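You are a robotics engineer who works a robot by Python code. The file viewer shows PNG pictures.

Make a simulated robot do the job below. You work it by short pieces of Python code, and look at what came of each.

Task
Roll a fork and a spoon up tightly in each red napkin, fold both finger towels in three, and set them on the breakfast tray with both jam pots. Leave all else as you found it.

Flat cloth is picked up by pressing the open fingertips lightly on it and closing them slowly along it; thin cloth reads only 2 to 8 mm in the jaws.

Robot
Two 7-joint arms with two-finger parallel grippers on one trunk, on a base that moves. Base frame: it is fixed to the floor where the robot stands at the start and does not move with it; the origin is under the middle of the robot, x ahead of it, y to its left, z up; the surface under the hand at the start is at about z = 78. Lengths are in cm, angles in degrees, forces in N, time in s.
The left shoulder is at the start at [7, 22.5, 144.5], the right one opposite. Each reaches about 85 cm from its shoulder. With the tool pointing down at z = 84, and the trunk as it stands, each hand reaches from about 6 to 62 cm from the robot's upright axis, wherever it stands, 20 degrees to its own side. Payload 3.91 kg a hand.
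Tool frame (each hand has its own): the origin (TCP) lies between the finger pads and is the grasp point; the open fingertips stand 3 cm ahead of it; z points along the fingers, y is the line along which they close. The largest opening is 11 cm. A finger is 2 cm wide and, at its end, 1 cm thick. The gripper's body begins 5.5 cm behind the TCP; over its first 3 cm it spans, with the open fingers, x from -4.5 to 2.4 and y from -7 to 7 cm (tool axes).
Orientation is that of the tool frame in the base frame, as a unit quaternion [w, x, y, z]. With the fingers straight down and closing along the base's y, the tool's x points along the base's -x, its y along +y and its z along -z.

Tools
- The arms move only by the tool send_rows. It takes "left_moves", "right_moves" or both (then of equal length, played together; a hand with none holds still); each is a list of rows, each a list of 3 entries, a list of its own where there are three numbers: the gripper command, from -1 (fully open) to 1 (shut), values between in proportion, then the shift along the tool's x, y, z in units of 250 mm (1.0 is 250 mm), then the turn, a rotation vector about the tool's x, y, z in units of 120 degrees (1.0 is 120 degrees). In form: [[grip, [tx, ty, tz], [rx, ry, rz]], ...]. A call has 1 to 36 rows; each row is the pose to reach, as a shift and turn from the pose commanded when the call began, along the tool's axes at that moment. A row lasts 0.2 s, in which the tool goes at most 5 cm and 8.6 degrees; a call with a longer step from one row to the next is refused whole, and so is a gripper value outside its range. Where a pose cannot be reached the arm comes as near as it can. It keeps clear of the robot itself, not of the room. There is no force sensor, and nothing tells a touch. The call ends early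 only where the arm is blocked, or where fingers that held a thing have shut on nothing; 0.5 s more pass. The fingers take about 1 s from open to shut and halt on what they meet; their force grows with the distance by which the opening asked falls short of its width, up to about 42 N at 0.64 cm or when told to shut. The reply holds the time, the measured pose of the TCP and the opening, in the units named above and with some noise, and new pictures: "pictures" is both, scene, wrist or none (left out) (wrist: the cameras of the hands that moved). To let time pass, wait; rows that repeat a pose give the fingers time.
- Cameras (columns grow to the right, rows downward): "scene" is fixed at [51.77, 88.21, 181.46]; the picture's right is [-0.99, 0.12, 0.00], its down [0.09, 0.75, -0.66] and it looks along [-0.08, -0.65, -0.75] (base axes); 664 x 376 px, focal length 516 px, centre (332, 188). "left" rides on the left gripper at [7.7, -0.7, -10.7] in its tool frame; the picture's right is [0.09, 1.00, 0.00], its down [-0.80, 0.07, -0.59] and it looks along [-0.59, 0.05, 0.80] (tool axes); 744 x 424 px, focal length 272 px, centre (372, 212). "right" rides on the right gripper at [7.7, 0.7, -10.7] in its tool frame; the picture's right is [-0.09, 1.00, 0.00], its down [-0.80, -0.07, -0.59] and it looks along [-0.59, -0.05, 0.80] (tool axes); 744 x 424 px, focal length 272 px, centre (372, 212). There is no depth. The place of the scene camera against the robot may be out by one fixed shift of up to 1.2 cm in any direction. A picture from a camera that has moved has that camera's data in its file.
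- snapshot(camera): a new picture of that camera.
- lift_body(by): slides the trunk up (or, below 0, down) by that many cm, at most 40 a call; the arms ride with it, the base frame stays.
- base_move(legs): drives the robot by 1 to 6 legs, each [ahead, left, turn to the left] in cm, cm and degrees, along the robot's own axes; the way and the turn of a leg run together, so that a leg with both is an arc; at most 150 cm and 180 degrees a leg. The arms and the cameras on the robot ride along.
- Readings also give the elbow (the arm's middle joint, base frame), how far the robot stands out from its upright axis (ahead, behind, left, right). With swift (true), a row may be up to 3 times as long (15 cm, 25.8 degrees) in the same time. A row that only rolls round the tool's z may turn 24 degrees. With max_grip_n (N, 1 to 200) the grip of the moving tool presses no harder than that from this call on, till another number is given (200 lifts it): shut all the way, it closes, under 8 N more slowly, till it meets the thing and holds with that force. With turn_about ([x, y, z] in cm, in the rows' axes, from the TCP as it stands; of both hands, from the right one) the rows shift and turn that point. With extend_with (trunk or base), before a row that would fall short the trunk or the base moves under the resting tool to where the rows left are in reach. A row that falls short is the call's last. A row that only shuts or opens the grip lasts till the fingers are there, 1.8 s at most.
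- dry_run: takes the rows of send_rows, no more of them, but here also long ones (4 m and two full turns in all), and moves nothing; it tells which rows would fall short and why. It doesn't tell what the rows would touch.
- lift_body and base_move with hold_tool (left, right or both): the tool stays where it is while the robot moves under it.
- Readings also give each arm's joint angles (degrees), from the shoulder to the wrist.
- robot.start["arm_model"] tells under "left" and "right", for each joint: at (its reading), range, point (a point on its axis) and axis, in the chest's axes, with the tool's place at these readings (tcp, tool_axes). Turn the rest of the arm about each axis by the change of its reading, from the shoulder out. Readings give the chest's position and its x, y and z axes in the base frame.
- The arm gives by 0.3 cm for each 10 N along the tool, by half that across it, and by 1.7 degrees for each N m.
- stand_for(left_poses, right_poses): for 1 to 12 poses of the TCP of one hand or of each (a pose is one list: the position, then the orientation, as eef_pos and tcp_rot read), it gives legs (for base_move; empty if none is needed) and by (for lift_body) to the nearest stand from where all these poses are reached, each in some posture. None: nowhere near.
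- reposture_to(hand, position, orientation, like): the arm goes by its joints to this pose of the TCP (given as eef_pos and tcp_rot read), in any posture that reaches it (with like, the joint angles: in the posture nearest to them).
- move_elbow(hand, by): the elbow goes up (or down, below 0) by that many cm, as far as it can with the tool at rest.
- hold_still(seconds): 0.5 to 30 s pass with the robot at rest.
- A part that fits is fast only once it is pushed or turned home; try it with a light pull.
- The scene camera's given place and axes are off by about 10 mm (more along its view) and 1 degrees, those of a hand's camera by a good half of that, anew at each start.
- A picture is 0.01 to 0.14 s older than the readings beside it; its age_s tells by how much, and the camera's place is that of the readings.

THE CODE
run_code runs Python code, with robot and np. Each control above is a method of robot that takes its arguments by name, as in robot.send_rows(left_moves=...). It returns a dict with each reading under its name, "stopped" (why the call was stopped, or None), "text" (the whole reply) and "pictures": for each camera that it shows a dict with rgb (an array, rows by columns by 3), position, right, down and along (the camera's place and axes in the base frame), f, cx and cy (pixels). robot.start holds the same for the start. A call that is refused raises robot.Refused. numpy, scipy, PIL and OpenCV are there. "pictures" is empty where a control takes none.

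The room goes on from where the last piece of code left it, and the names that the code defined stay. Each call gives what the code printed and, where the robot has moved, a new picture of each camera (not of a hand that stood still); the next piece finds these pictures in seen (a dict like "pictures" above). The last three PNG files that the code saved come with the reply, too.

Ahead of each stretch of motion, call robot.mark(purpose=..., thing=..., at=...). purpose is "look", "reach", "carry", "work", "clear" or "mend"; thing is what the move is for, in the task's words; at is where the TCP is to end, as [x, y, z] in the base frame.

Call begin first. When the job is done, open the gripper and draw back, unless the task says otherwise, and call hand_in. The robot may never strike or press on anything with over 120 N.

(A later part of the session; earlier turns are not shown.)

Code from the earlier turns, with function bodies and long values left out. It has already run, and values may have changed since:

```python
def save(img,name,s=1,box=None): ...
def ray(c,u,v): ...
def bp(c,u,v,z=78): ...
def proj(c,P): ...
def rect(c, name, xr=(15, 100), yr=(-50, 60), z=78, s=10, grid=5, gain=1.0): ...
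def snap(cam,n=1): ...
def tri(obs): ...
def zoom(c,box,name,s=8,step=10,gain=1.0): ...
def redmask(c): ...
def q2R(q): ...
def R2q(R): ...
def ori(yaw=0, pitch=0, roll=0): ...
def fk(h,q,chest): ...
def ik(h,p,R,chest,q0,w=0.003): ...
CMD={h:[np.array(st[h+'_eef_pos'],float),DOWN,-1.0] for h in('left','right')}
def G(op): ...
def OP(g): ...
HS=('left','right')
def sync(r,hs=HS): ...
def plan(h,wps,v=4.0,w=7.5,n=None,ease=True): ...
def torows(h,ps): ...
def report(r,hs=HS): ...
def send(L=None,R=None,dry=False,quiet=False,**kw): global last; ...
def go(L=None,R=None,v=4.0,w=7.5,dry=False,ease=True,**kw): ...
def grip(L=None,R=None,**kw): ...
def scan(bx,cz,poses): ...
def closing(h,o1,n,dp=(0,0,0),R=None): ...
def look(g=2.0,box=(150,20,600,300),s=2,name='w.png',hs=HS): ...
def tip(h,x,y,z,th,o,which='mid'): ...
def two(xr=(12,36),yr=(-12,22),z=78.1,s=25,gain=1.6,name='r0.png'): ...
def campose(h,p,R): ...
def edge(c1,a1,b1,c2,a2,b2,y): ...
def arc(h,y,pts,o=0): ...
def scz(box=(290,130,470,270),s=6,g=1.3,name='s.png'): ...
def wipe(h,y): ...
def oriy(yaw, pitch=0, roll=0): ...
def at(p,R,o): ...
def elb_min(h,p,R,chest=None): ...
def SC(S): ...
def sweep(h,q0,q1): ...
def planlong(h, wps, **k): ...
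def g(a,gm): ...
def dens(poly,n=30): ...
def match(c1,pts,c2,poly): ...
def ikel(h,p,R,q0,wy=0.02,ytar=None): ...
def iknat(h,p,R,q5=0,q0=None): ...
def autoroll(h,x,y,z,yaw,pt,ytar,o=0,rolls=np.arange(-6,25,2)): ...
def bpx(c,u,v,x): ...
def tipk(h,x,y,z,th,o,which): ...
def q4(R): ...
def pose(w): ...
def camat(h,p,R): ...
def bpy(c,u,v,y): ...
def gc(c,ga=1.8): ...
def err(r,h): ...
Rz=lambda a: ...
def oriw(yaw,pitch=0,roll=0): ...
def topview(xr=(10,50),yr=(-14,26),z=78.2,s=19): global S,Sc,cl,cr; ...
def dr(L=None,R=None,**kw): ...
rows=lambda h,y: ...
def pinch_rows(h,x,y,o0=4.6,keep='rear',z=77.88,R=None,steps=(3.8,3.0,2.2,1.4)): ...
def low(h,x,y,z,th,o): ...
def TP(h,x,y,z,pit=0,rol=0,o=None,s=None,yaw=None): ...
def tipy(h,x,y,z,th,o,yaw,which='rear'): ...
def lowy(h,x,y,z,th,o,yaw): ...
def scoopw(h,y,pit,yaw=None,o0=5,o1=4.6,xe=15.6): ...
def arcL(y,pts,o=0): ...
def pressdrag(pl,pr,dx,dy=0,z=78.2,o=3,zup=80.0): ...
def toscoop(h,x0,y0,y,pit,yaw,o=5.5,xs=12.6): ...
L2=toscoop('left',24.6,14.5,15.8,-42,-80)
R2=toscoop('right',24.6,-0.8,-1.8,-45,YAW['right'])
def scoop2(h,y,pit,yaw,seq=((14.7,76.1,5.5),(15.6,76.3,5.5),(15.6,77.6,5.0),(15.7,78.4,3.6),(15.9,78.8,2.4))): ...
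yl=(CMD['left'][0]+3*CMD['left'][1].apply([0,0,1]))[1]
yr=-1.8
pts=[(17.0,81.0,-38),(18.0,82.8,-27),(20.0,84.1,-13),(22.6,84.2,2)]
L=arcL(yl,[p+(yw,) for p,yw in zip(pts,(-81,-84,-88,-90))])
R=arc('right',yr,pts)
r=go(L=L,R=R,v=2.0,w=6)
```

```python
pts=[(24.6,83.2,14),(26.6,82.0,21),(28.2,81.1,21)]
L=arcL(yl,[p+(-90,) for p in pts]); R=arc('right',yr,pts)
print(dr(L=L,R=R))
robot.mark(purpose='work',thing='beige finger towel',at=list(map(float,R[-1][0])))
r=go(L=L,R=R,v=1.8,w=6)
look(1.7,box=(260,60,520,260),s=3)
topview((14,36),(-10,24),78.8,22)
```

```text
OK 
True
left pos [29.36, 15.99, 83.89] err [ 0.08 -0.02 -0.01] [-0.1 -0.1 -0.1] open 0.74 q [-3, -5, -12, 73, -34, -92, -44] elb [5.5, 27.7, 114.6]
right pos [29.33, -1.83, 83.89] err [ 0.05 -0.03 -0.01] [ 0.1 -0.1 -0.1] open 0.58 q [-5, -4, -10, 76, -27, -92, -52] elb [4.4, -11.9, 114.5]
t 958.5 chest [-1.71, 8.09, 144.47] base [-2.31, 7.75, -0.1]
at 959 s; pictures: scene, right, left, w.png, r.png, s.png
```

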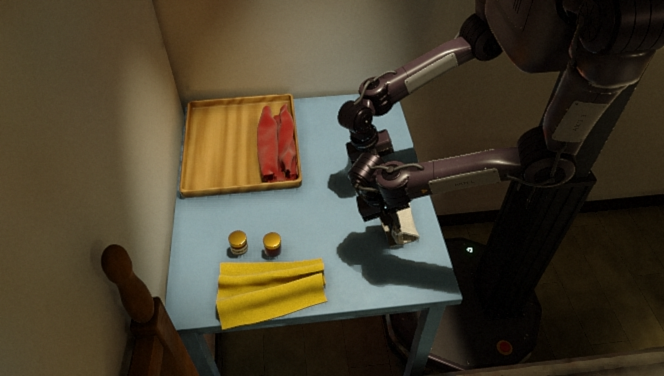

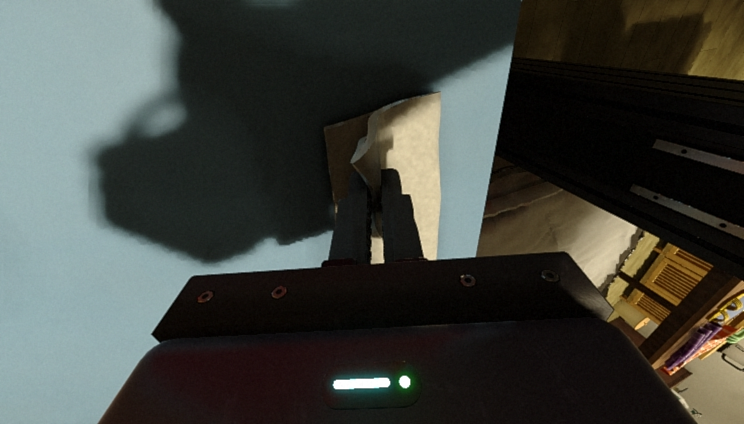

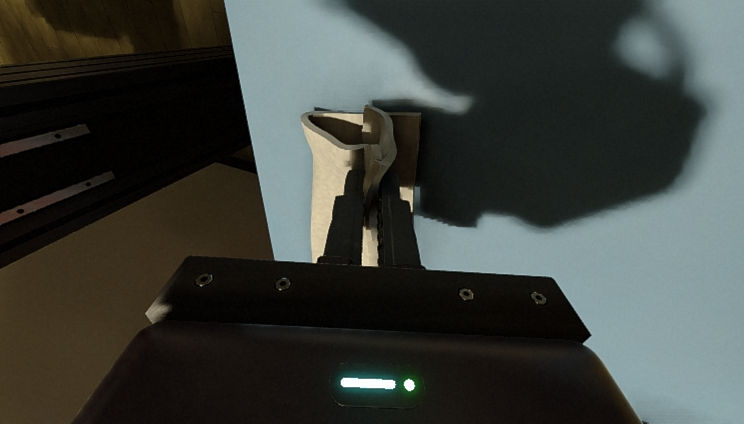

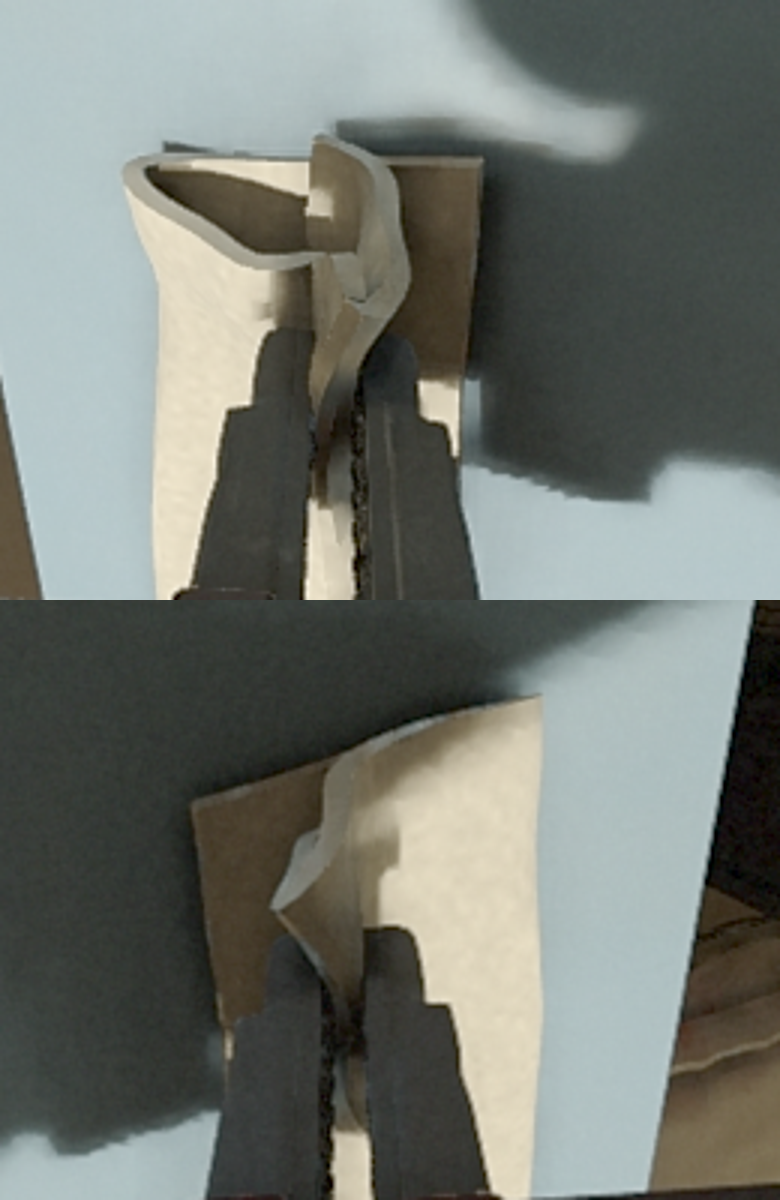

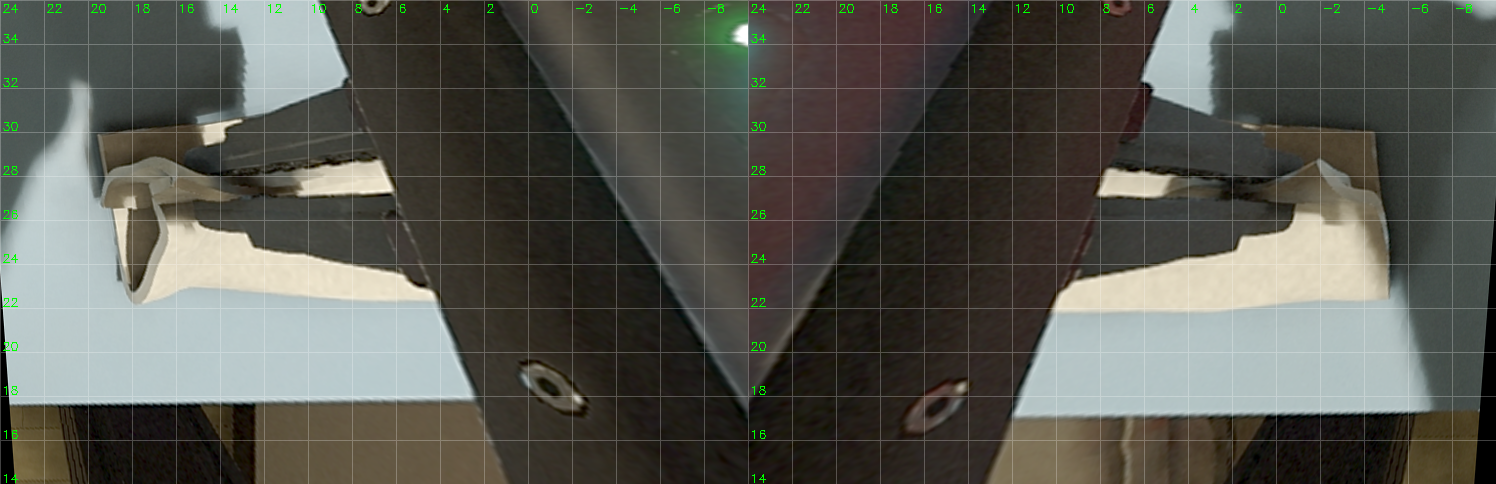

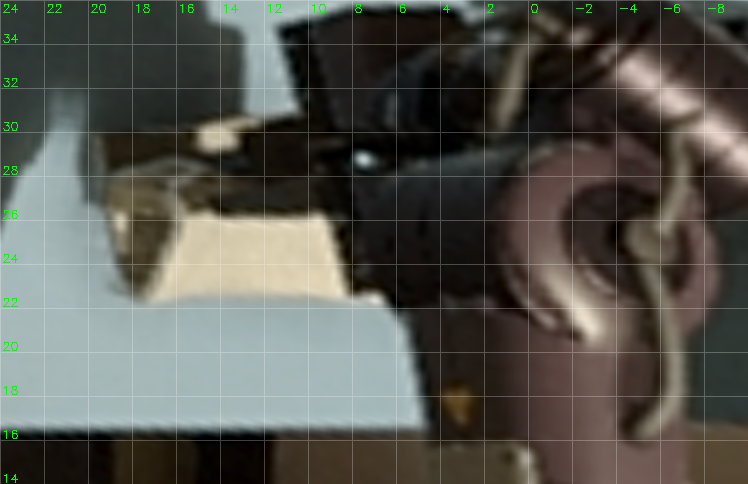

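```python
pts=[(28.0,80.3,22),(27.6,79.8,22)]
L=arcL(yl,[p+(-90,) for p in pts]); R=arc('right',yr,pts)
print(dr(L=L,R=R))
robot.mark(purpose='work',thing='beige finger towel',at=list(map(float,R[-1][0])))
r=go(L=L,R=R,v=1.0,w=6)
look(1.7,box=(260,60,520,260),s=3)
topview((14,36),(-10,24),78.8,22)
```

```text
OK 
True
left pos [28.77, 15.95, 82.52] err [ 0.05 -0.06 -0.06] [ 0.   0.1 -0.2] open 0.74 q [-2, -4, -12, 69, -33, -90, -44] elb [6.0, 27.9, 114.6]
right pos [28.75, -1.85, 82.61] err [ 0.03 -0.05  0.03] [ 0.1 -0.3 -0.1] open 0.58 q [-4, -4, -11, 72, -26, -90, -52] elb [4.7, -12.1, 114.5]
t 959.5 chest [-1.76, 8.08, 144.47] base [-2.3, 7.75, -0.1]
at 960 s; pictures: scene, right, left, w.png, r.png, s.png
```

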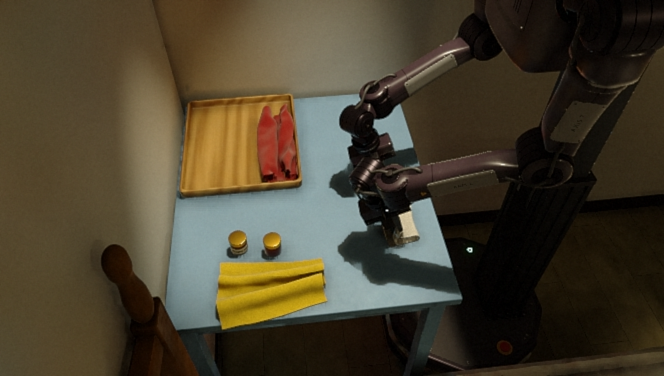

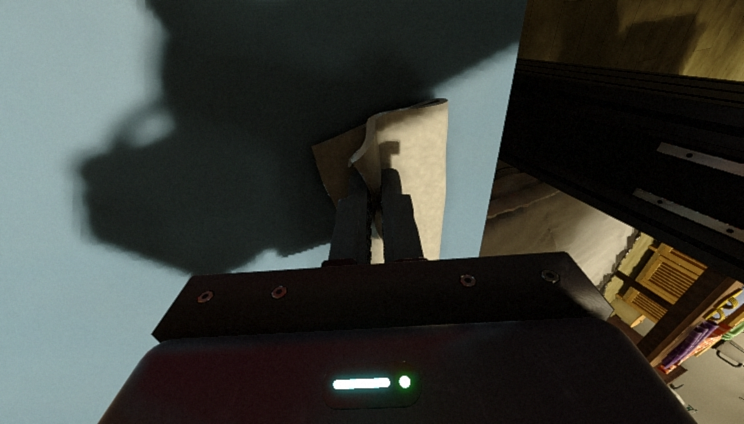

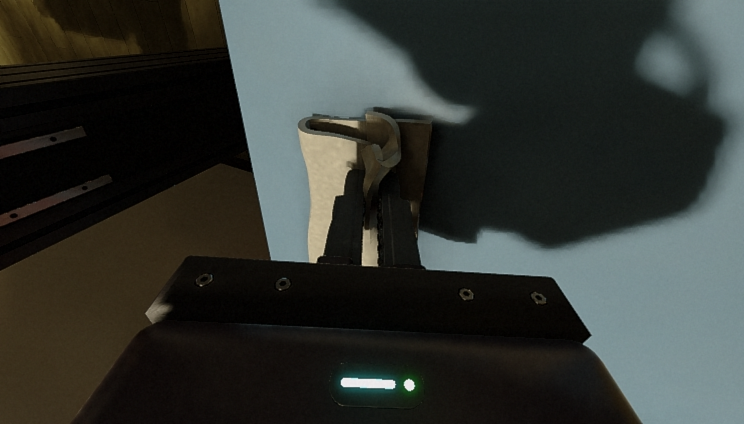

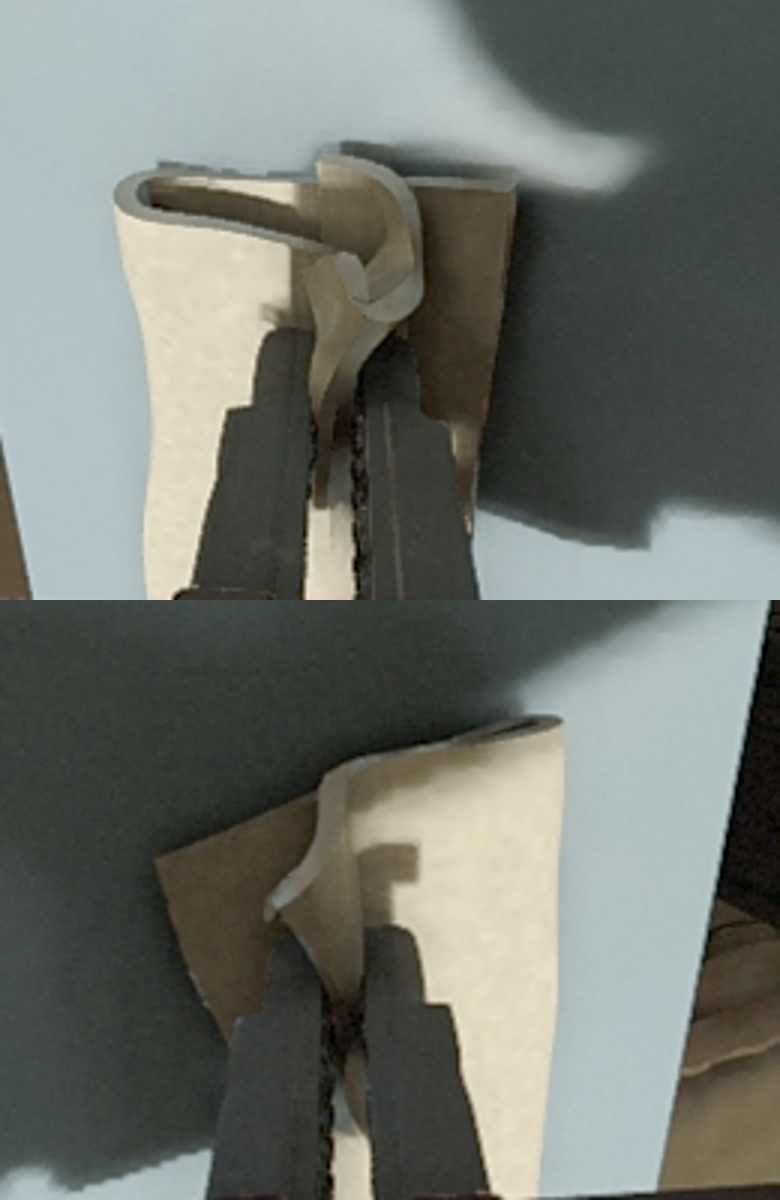

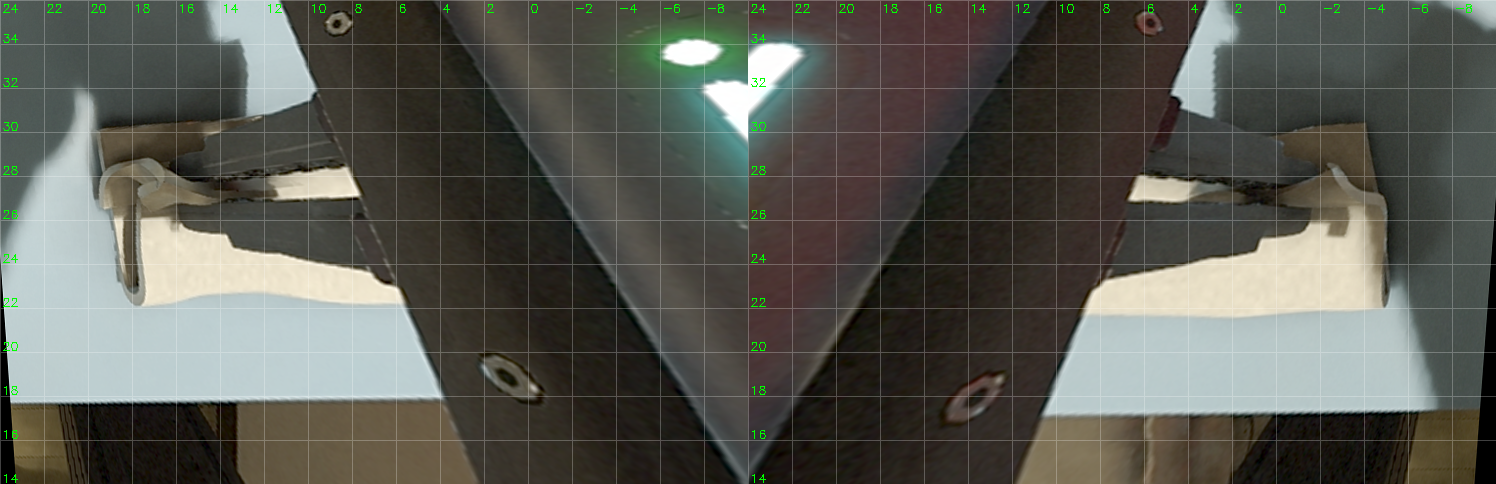

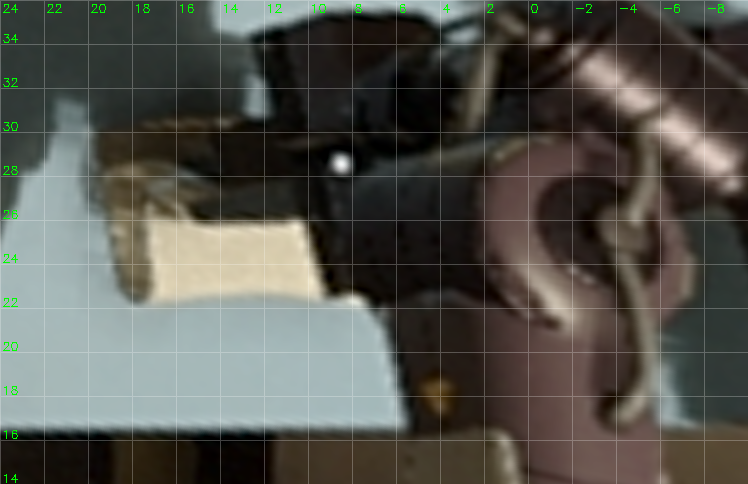

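```python
pl=[(27.0,81.3,21),(25.4,83.0,18),(24.0,82.7,18),(24.0,81.5,21)]
pr=[(27.3,80.6,22),(26.5,81.7,21),(26.0,81.6,21),(26.0,81.0,21)]
L=arcL(yl,[p+(-90,) for p in pl]); R=arc('right',yr,pr)
print(dr(L=L,R=R))
robot.mark(purpose='mend',thing='beige finger towel',at=list(map(float,L[-1][0])))
r=go(L=L,R=R,v=1.5,w=6)
look(1.7,box=(260,60,520,260),s=3)
topview((14,36),(-10,24),78.8,22)
```

```text
OK 
True
left pos [25.16, 15.98, 84.25] err [ 0.08 -0.03 -0.05] [ 0.2 -0.1  0.1] open 0.74 q [-10, -3, -14, 80, -35, -92, -42] elb [1.5, 28.4, 114.7]
right pos [27.18, -1.82, 83.79] err [ 0.1  -0.02 -0.01] [ 0.2  0.2 -0. ] open 0.58 q [-8, -4, -11, 79, -27, -92, -51] elb [2.5, -12.2, 114.6]
t 961.2 chest [-1.7, 8.08, 144.47] base [-2.3, 7.75, -0.0]
at 961 s; pictures: scene, right, left, w.png, r.png, s.png
```

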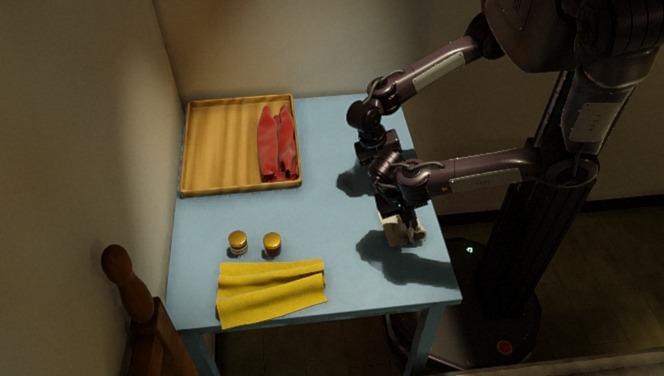

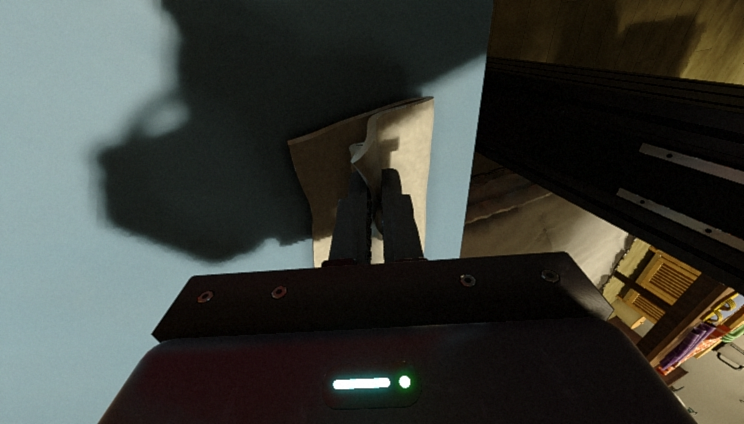

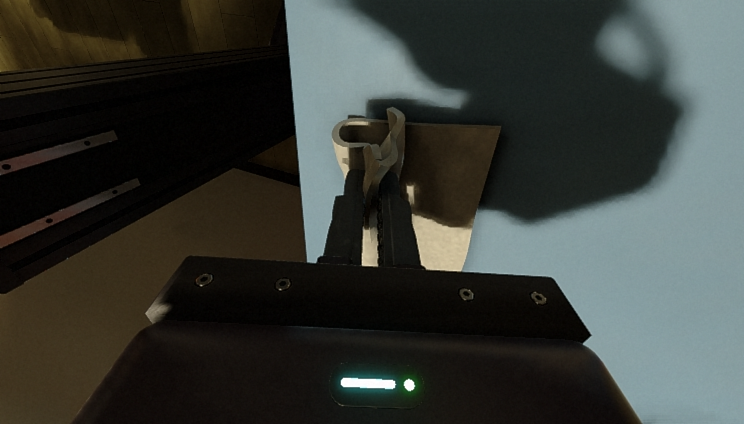

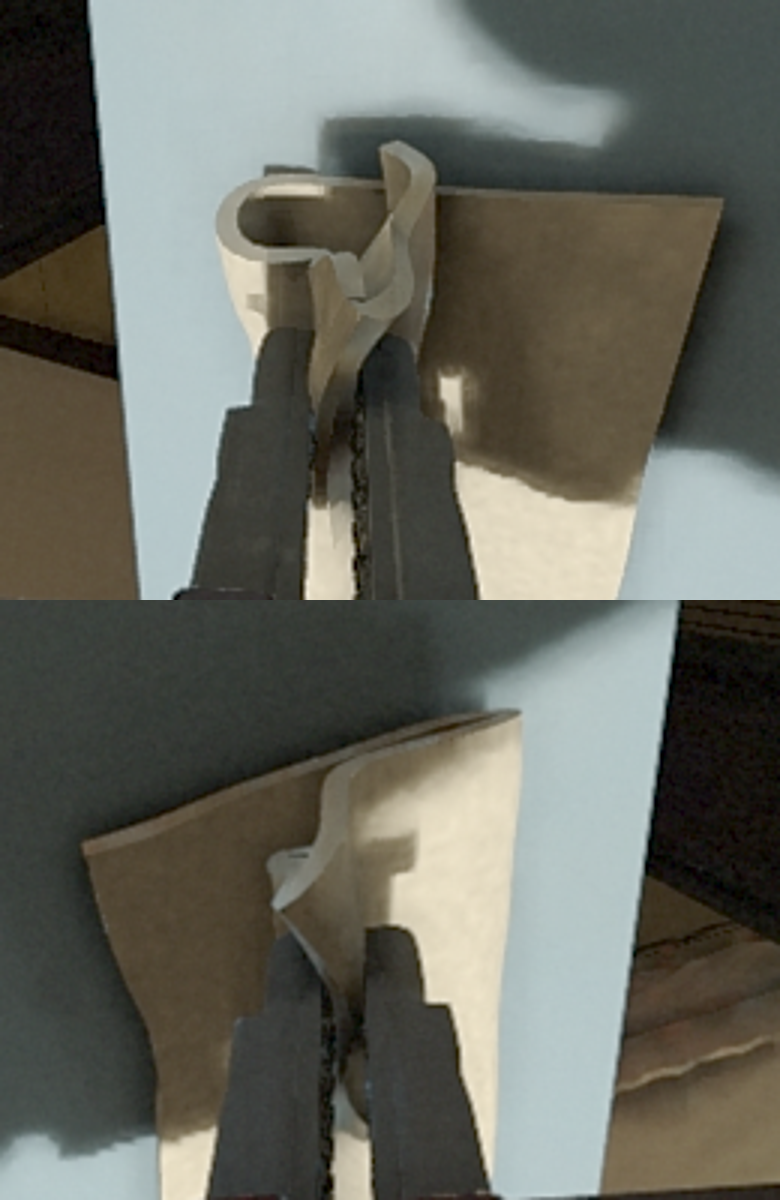

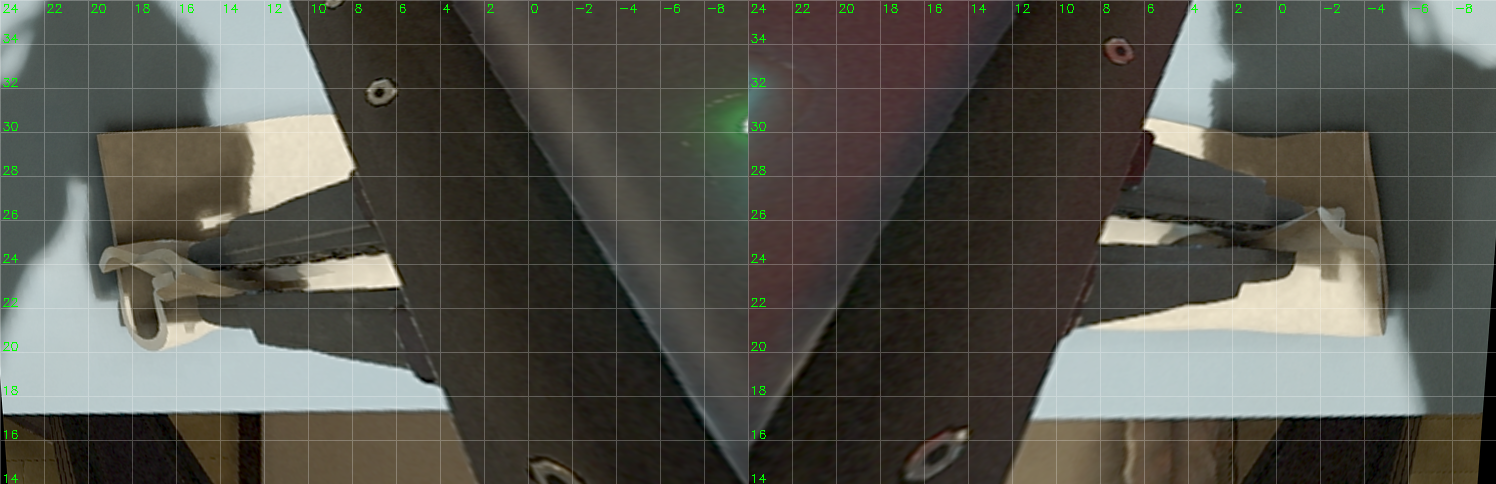

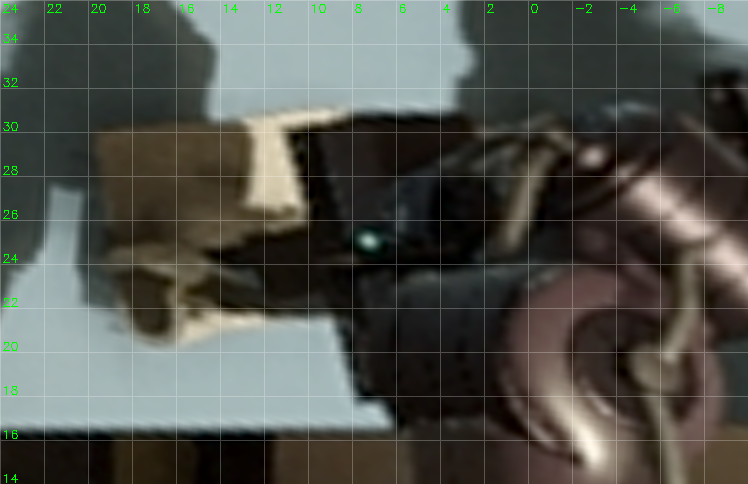

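```python
pl=[(25.3,80.7,22),(27.2,80.0,22)]
pr=[(26.9,80.5,22),(28.2,80.0,22)]
L=arcL(yl,[p+(-90,) for p in pl]); R=arc('right',yr,pr)
robot.mark(purpose='work',thing='beige finger towel',at=list(map(float,L[-1][0])))
r=go(L=L,R=R,v=1.3,w=6)
look(1.7,box=(260,60,520,260),s=3)
topview((14,36),(-10,24),78.8,22)
```

```text
left pos [28.36, 15.95, 82.7] err [ 0.04 -0.06 -0.08] [-0.   0.2 -0. ] open 0.74 q [-3, -4, -12, 70, -34, -90, -44] elb [5.5, 27.9, 114.6]
right pos [29.36, -1.8, 82.8] err [0.04 0.   0.02] [ 0.2 -0.3  0. ] open 0.58 q [-3, -4, -10, 72, -27, -91, -52] elb [5.2, -11.9, 114.5]
t 962.3 chest [-1.7, 8.1, 144.47] base [-2.31, 7.75, -0.1]
at 962 s; pictures: scene, right, left, w.png, r.png, s.png
```

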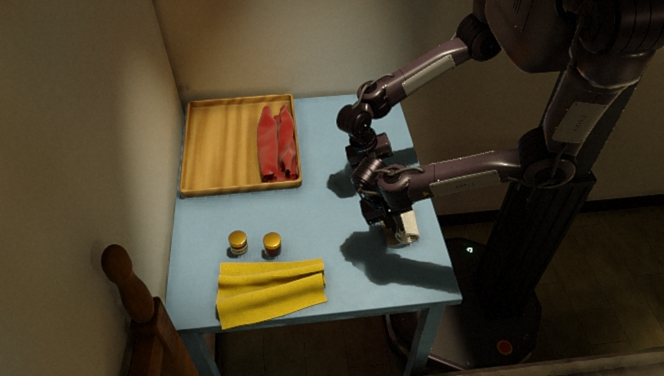

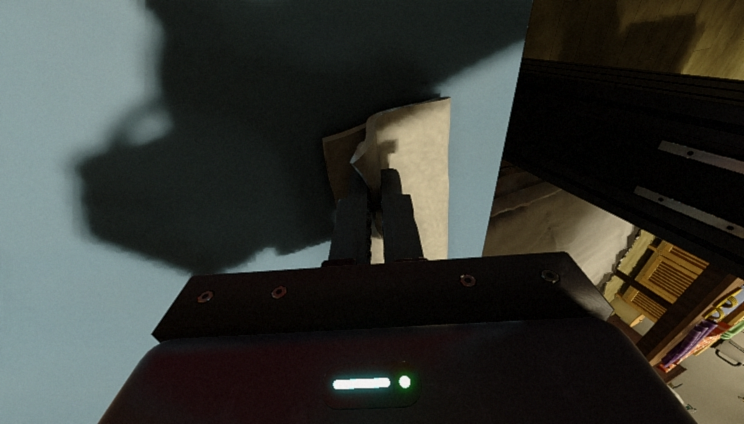

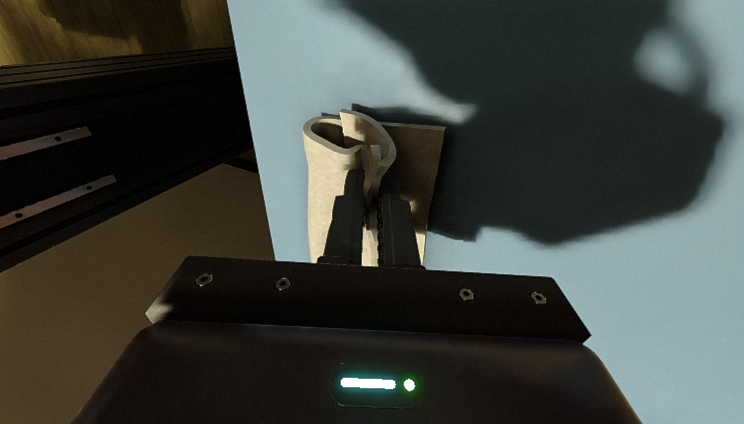

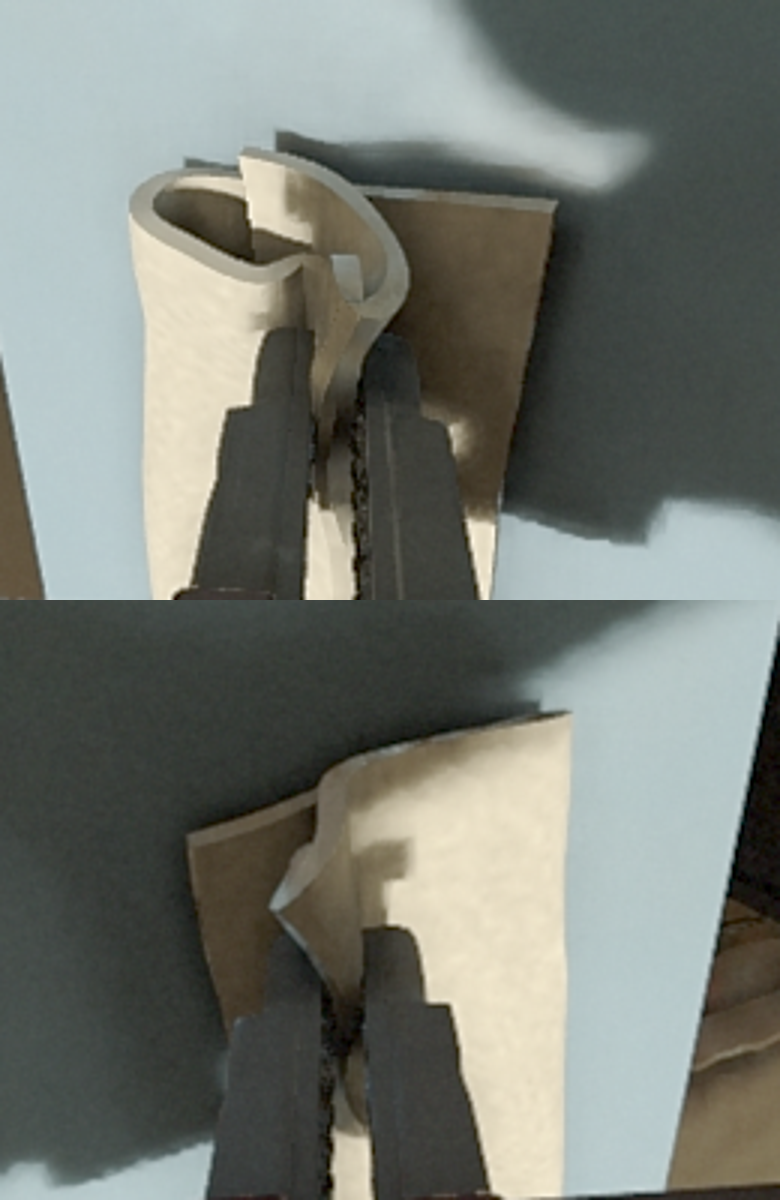

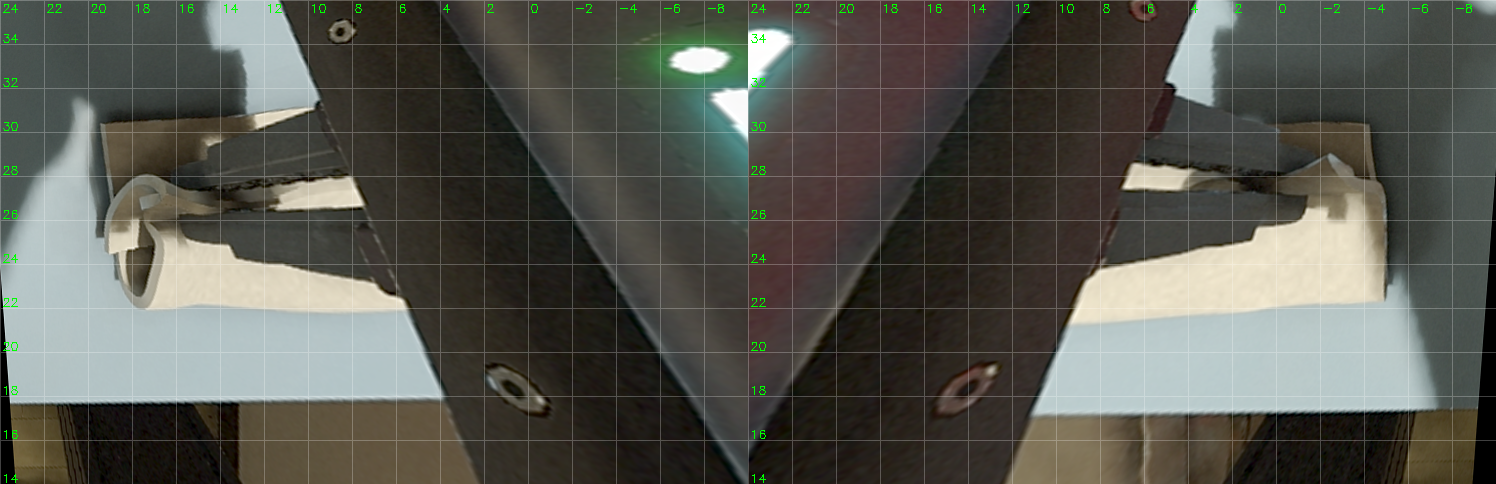

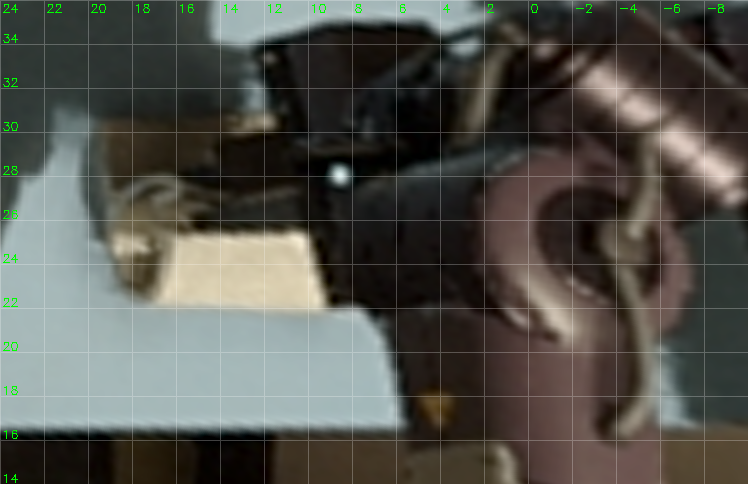

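```python
L=[tip('left',27.9,yl,80.7,21,5.0),tip('left',29.0,yl,81.9,16,5.5),tip('left',31.0,yl,83.2,8,4)]
R=[tip('right',28.8,yr,80.7,21,5.0),tip('right',29.6,yr,81.9,16,5.5),tip('right',31.0,yr,83.2,8,4)]
robot.mark(purpose='clear',thing='beige finger towel',at=list(map(float,R[-1][0])))
r=grip(L=3.0,R=3.0,quiet=True)
r=go(L=L,R=R,v=1.3,w=6)
look(1.7,box=(260,60,520,260),s=3)
topview((14,36),(-10,24),79.3,22)
```

```text
left pos [31.44, 15.97, 86.12] err [ 0.02 -0.04 -0.05] [ 0.2  0.1 -0.1] open 4.25 q [-6, 3, -20, 84, -32, -84, -38] elb [3.7, 31.3, 114.5]
right pos [31.39, -1.8, 86.2] err [-0.03  0.    0.03] [ 0.   0.1 -0. ] open 3.98 q [-9, 2, -17, 87, -26, -85, -47] elb [2.4, -15.1, 114.5]
t 965.0 chest [-1.75, 8.09, 144.47] base [-2.31, 7.75, -0.1]
at 965 s; pictures: scene, right, left, w.png, r.png, s.png
```

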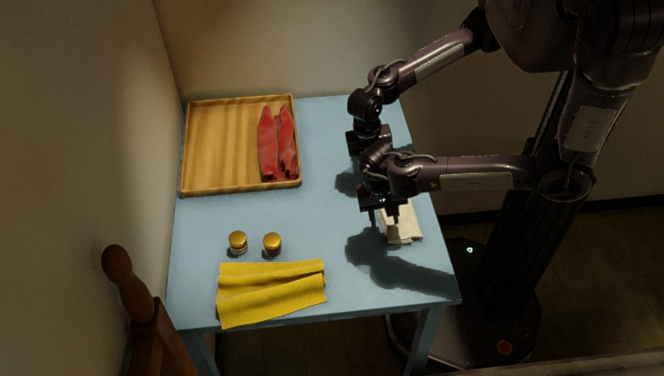

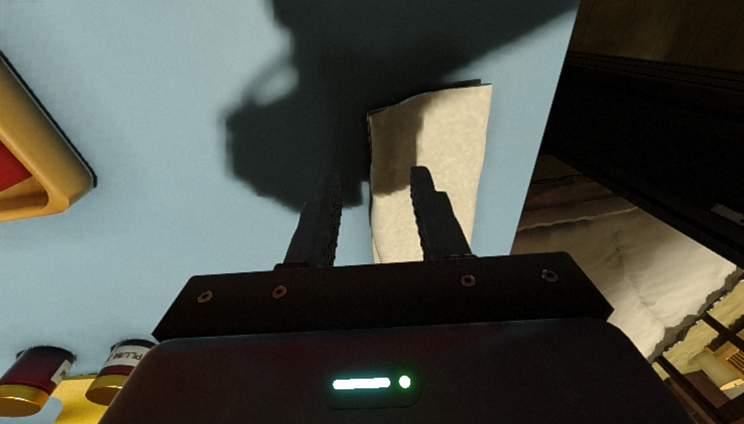

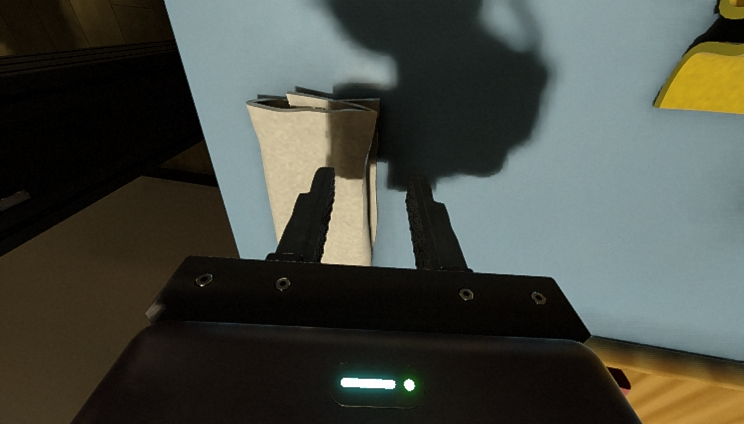

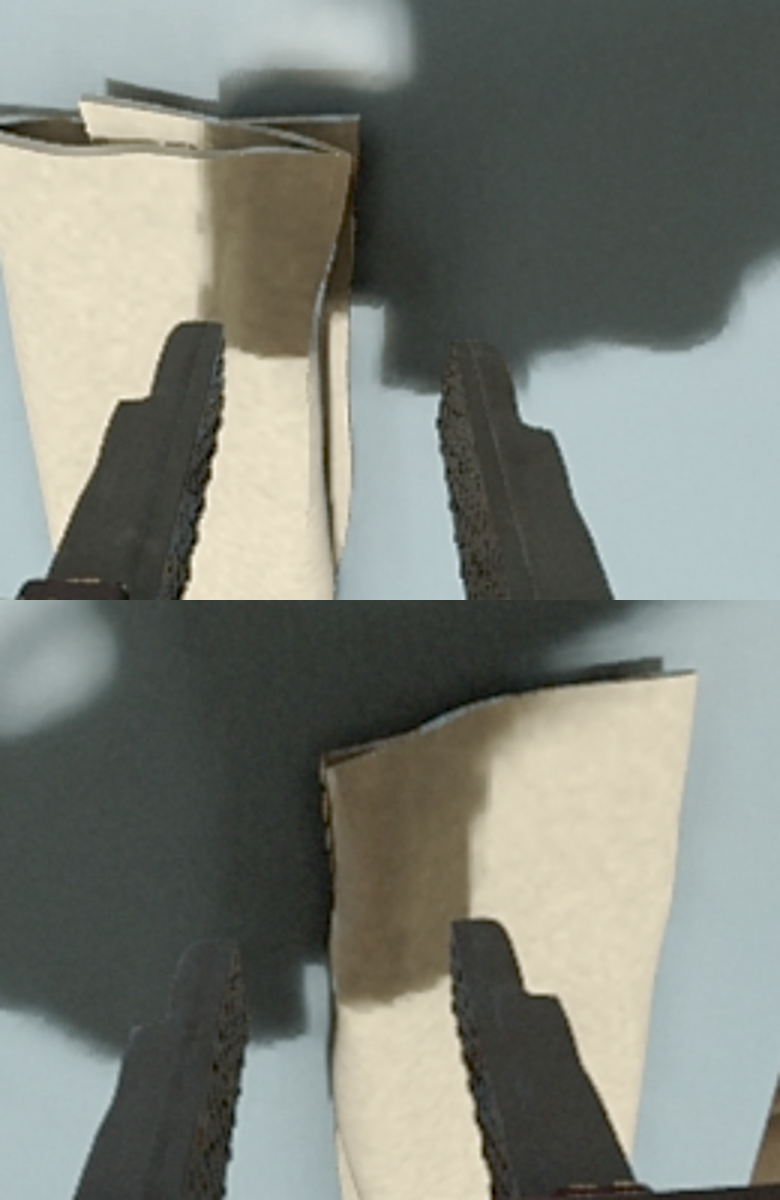

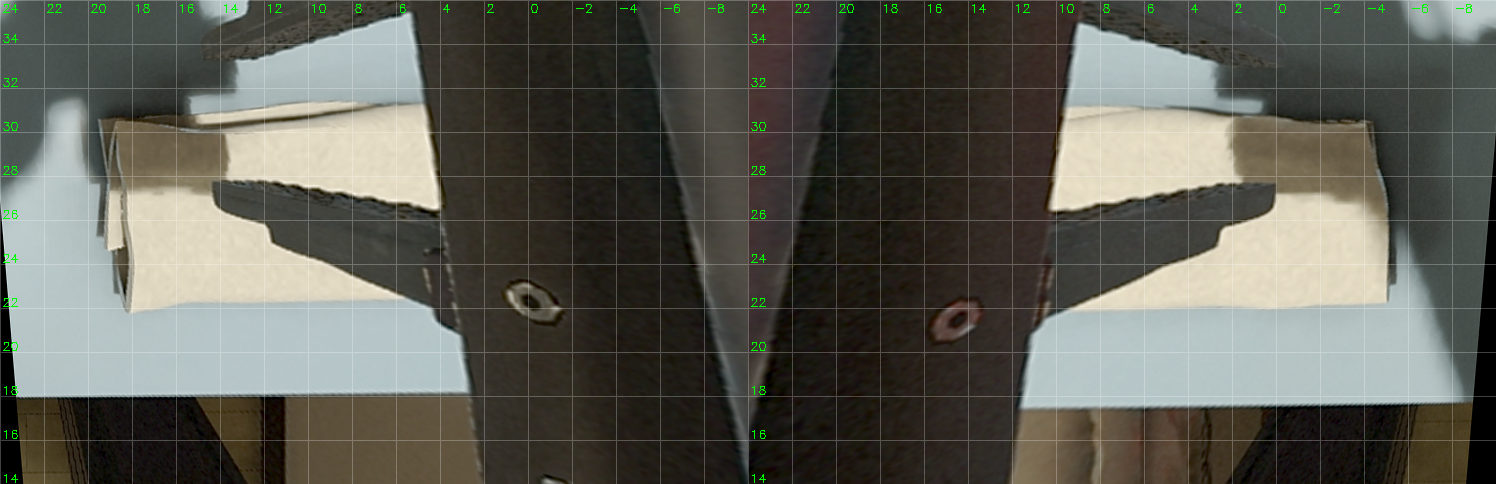

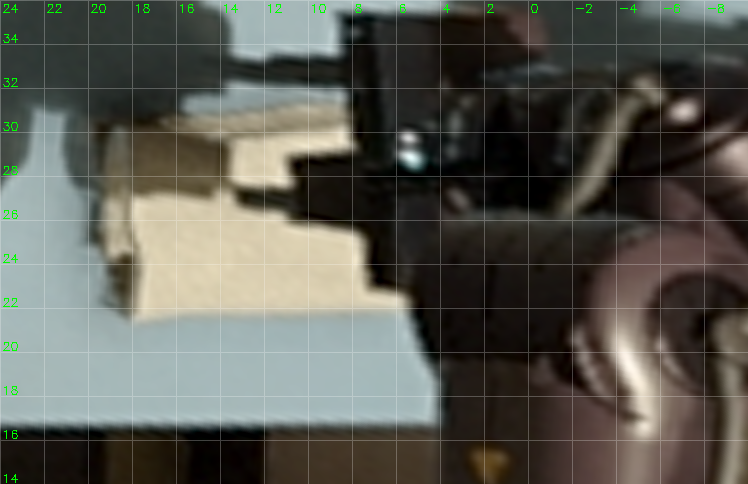

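```python
S=snap('scene',4); rect(gc(SC(S),1.3),'s.png',(44,86),(-42,40),79.0,16,2)
def P7(w): 
    q=w[1].as_quat(); return [float(v) for v in list(w[0])+[q[3],q[0],q[1],q[2]]]
Lp=[P7(tip('left',77,-15.5,85,-35,0)),P7(tip('left',74.2,-15.5,80.1,-35,0))]
Rp=[P7(tip('right',77,-29.5,85,-35,0)),P7(tip('right',74.2,-29.5,80.1,-35,0))]
print(robot.stand_for(left_poses=Lp,right_poses=Rp)['text'])
print({h:[(j['range']) for j in robot.start['arm_model'][h]['joints']] if 'joints' in robot.start['arm_model'][h] else robot.start['arm_model'][h] for h in HS})
```

```text
legs: [[15.0, -7.5, 0.0], [0.0, 0.0, -15.0]]
by: -40.0
{'left': {'at': [-16.66, -1.56, -9.97, 118.96, -19.07, -103.42, 27.72], 'range': [[-66.0, 170.0], [-23.0, 147.0], [-147.0, 147.0], [2.0, 144.0], [-84.0, 84.0], [-115.0, 115.0], [-172.0, 172.0]], 'point': [[6.69, 15.52, 0.03], [6.69, 22.52, 0.03], [4.13, 22.27, -8.59], [0.04, 21.35, -29.27], [27.96, 17.19, -24.86], [34.42, 13.8, -23.1], [34.44, 13.8, -28.6]], 'axis': [[0.0, -1.0, 0.0001], [0.9587, 0.0, -0.2846], [0.2845, 0.0274, 0.9583], [-0.1583, -0.9845, 0.0752], [-0.2089, 0.1078, 0.972], [-0.465, -0.8853, -0.0018], [-0.0035, -0.0002, 1.0]], 'slides': [False, False, False, False, False, False, False], 'tcp': [34.48, 13.8, -42.1], 'tool_axes': [[-1.0, -0.0001, -0.0035], [-0.0001, 1.0, 0.0002], [0.0035, 0.0002, -1.0]]}, 'right': {'at': [-7.56, 1.03, -9.78, 95.61, 7.95, -87.89, 1.89], 'range': [[-66.0, 170.0], [-23.0, 147.0], [-147.0, 147.0], [2.0, 144.0], [-84.0, 84.0], [-115.0, 115.0], [-172.0, 172.0]], 'point': [[6.69, -15.48, 0.04], [6.69, -22.48, 0.04], [5.52, -22.65, -8.89], [4.76, -22.69, -29.97], [32.75, -17.83, -32.91], [40.25, -17.58, -33.16], [40.27, -17.58, -38.66]], 'axis': [[0.0, -1.0, 0.0001], [-0.9916, 0.0, 0.1295], [-0.1294, -0.0181, -0.9914],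 [0.1707, -0.9853, -0.0043], [-0.0333, -0.0015, -0.9994], [0.0328, -0.9995, 0.0004], [0.0035, -0.0002, -1.0]], 'slides': [False, False, False, False, False, False, False], 'tcp': [40.31, -17.58, -52.16], 'tool_axes': [[-1.0, 0.0002, -0.0035], [0.0002, 1.0, -0.0002], [0.0035, -0.0002, -1.0]]}}
at 965 s; pictures: scene, s.png
```

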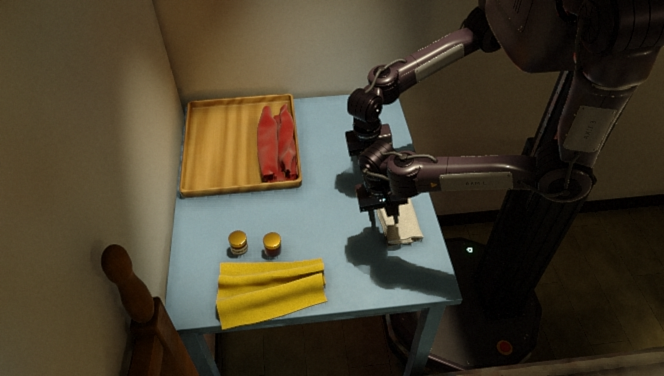

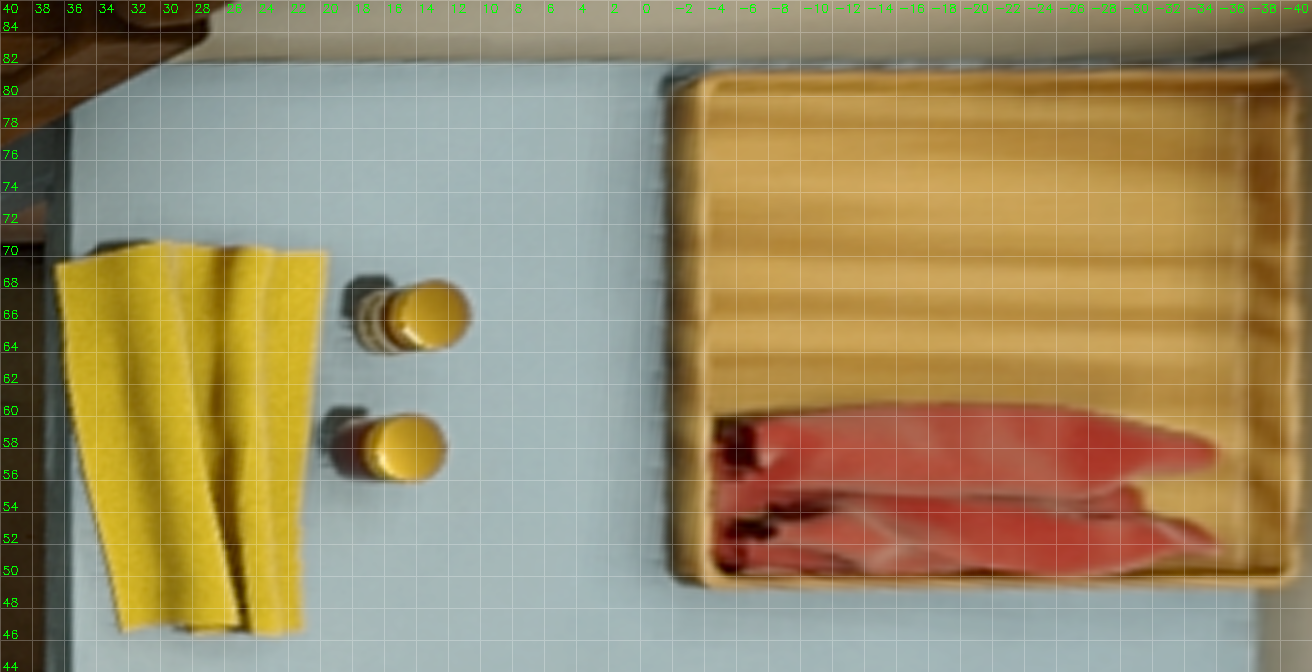

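```python
def shoulder(h,b,dz):
    a=np.radians(b[2]); Rb=np.array([[np.cos(a),-np.sin(a)],[np.sin(a),np.cos(a)]])
    s=np.array(b[:2])+Rb@np.array([7.1,22.85 if h=='left' else -22.15]); return np.r_[s,144.45+dz]
def reachD(h,w,b,dz):
    s=shoulder(h,b,dz); wr=w[0]-19*w[1].apply([0,0,1]); D=np.linalg.norm(wr-s); a_,b_=30.2,34.5
    if D>=a_+b_: return round(D,1),None
    x=(a_*a_-b_*b_+D*D)/(2*D); r_=np.sqrt(max(a_*a_-x*x,0)); u=(wr-s)/D
    return round(D,1),round((s+x*u)[1]-r_*np.sqrt(1-u[1]**2),1)
for b in ((12,-1,0),(12,0,-15),(12,2,-20),(12,2,-25)):
    for dz in (0,-8,-15):
        o=[]
        for x,z in ((77,85),(74.2,80.1),(65.2,80.1),(60,90)):
            o.append((reachD('left',tip('left',x,-15,z,-35,0),b,dz)[0],)+reachD('right',tip('right',x,-29,z,-35,0),b,dz))
        print(b,dz,' | '.join(' '.join(str(v) for v in t) for t in o))
```

```text
(12, -1, 0) 0 71.6 61.7 -35.6 | 72.9 63.1 -32.9 | 68.0 57.5 -40.6 | 59.0 46.5 -47.9
(12, -1, 0) -8 67.3 56.6 -41.4 | 68.1 57.5 -40.5 | 62.8 51.2 -45.3 | 54.5 40.5 -50.4
(12, -1, 0) -15 64.1 52.8 -44.3 | 64.4 53.1 -44.1 | 58.8 46.2 -48.0 | 51.2 36.0 -51.8
(12, 0, -15) 0 67.3 66.2 None | 68.9 67.3 None | 64.5 61.1 -36.4 | 55.5 50.3 -45.9
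(12, 0, -15) -8 62.7 61.5 -35.9 | 63.8 62.1 -35.0 | 59.0 55.3 -42.5 | 50.6 44.9 -48.7
(12, 0, -15) -15 59.2 58.0 -40.1 | 59.8 58.0 -40.1 | 54.7 50.7 -45.7 | 47.0 40.8 -50.3
(12, 2, -20) 0 66.7 67.9 None | 68.4 69.0 None | 64.2 62.7 -32.8 | 55.3 52.0 -43.7
(12, 2, -20) -8 62.1 63.4 -31.3 | 63.2 63.9 -30.0 | 58.7 57.0 -39.9 | 50.4 46.7 -46.6
(12, 2, -20) -15 58.6 60.0 -36.8 | 59.3 59.9 -36.9 | 54.4 52.6 -43.3 | 46.8 42.8 -48.3
(12, 2, -25) 0 65.1 69.6 None | 66.9 70.5 None | 62.9 64.0 -29.3 | 53.9 53.5 -42.6
(12, 2, -25) -8 60.3 65.1 None | 61.6 65.5 None | 57.2 58.5 -38.3 | 48.8 48.4 -45.7
(12, 2, -25) -15 56.7 61.8 -34.2 | 57.5 61.7 -34.5 | 52.8 54.2 -42.1 | 45.1 44.6 -47.4
at 965 s; pictures: none, as the robot has not moved
```

```python
def pushback(h,y,x0,x1,o=3,z=78.08):
    return [TP(h,x0-0.3,y,81.3,pit=2,o=o),TP(h,x0,y,79.3,o=o),TP(h,x0,y,z,o=o,s=1.0)],[TP(h,x1,y,z,o=o)]
La,Lb=pushback('left',14.8,34.4,25.6); Ra,Rb=pushback('right',0.3,34.4,25.6)
print(dr(L=La+Lb,R=Ra+Rb))
robot.mark(purpose='reach',thing='beige finger towel',at=list(map(float,Ra[-1][0])))
r=go(L=La,R=Ra,v=2.2,quiet=True); print(err(r,'left'),err(r,'right'))
robot.mark(purpose='work',thing='beige finger towel',at=list(map(float,Rb[-1][0])))
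r=go(L=Lb,R=Rb,v=1.3)
look(1.7,box=(150,40,600,280),s=2)
topview((10,32),(-10,24),78.8,22)
```

```text
OK 
True
[ 0.08  0.02 -0.06] [-0.02 -0.04 -0.06]
left pos [25.63, 14.8, 81.02] err [ 0.03  0.   -0.06] [-0.   0.2 -0. ] open 3.04 q [-8, 16, -42, 85, -17, -67, -31] elb [2.4, 37.5, 115.3]
right pos [25.61, 0.31, 81.08] err [0.01 0.01 0.  ] [-0.  -0.2 -0.2] open 3.08 q [-11, 15, -38, 86, -12, -68, -38] elb [0.9, -21.0, 115.4]
t 968.3 chest [-1.84, 8.1, 144.47] base [-2.31, 7.75, -0.1]
at 968 s; pictures: scene, right, left, w.png, r.png, s.png
```

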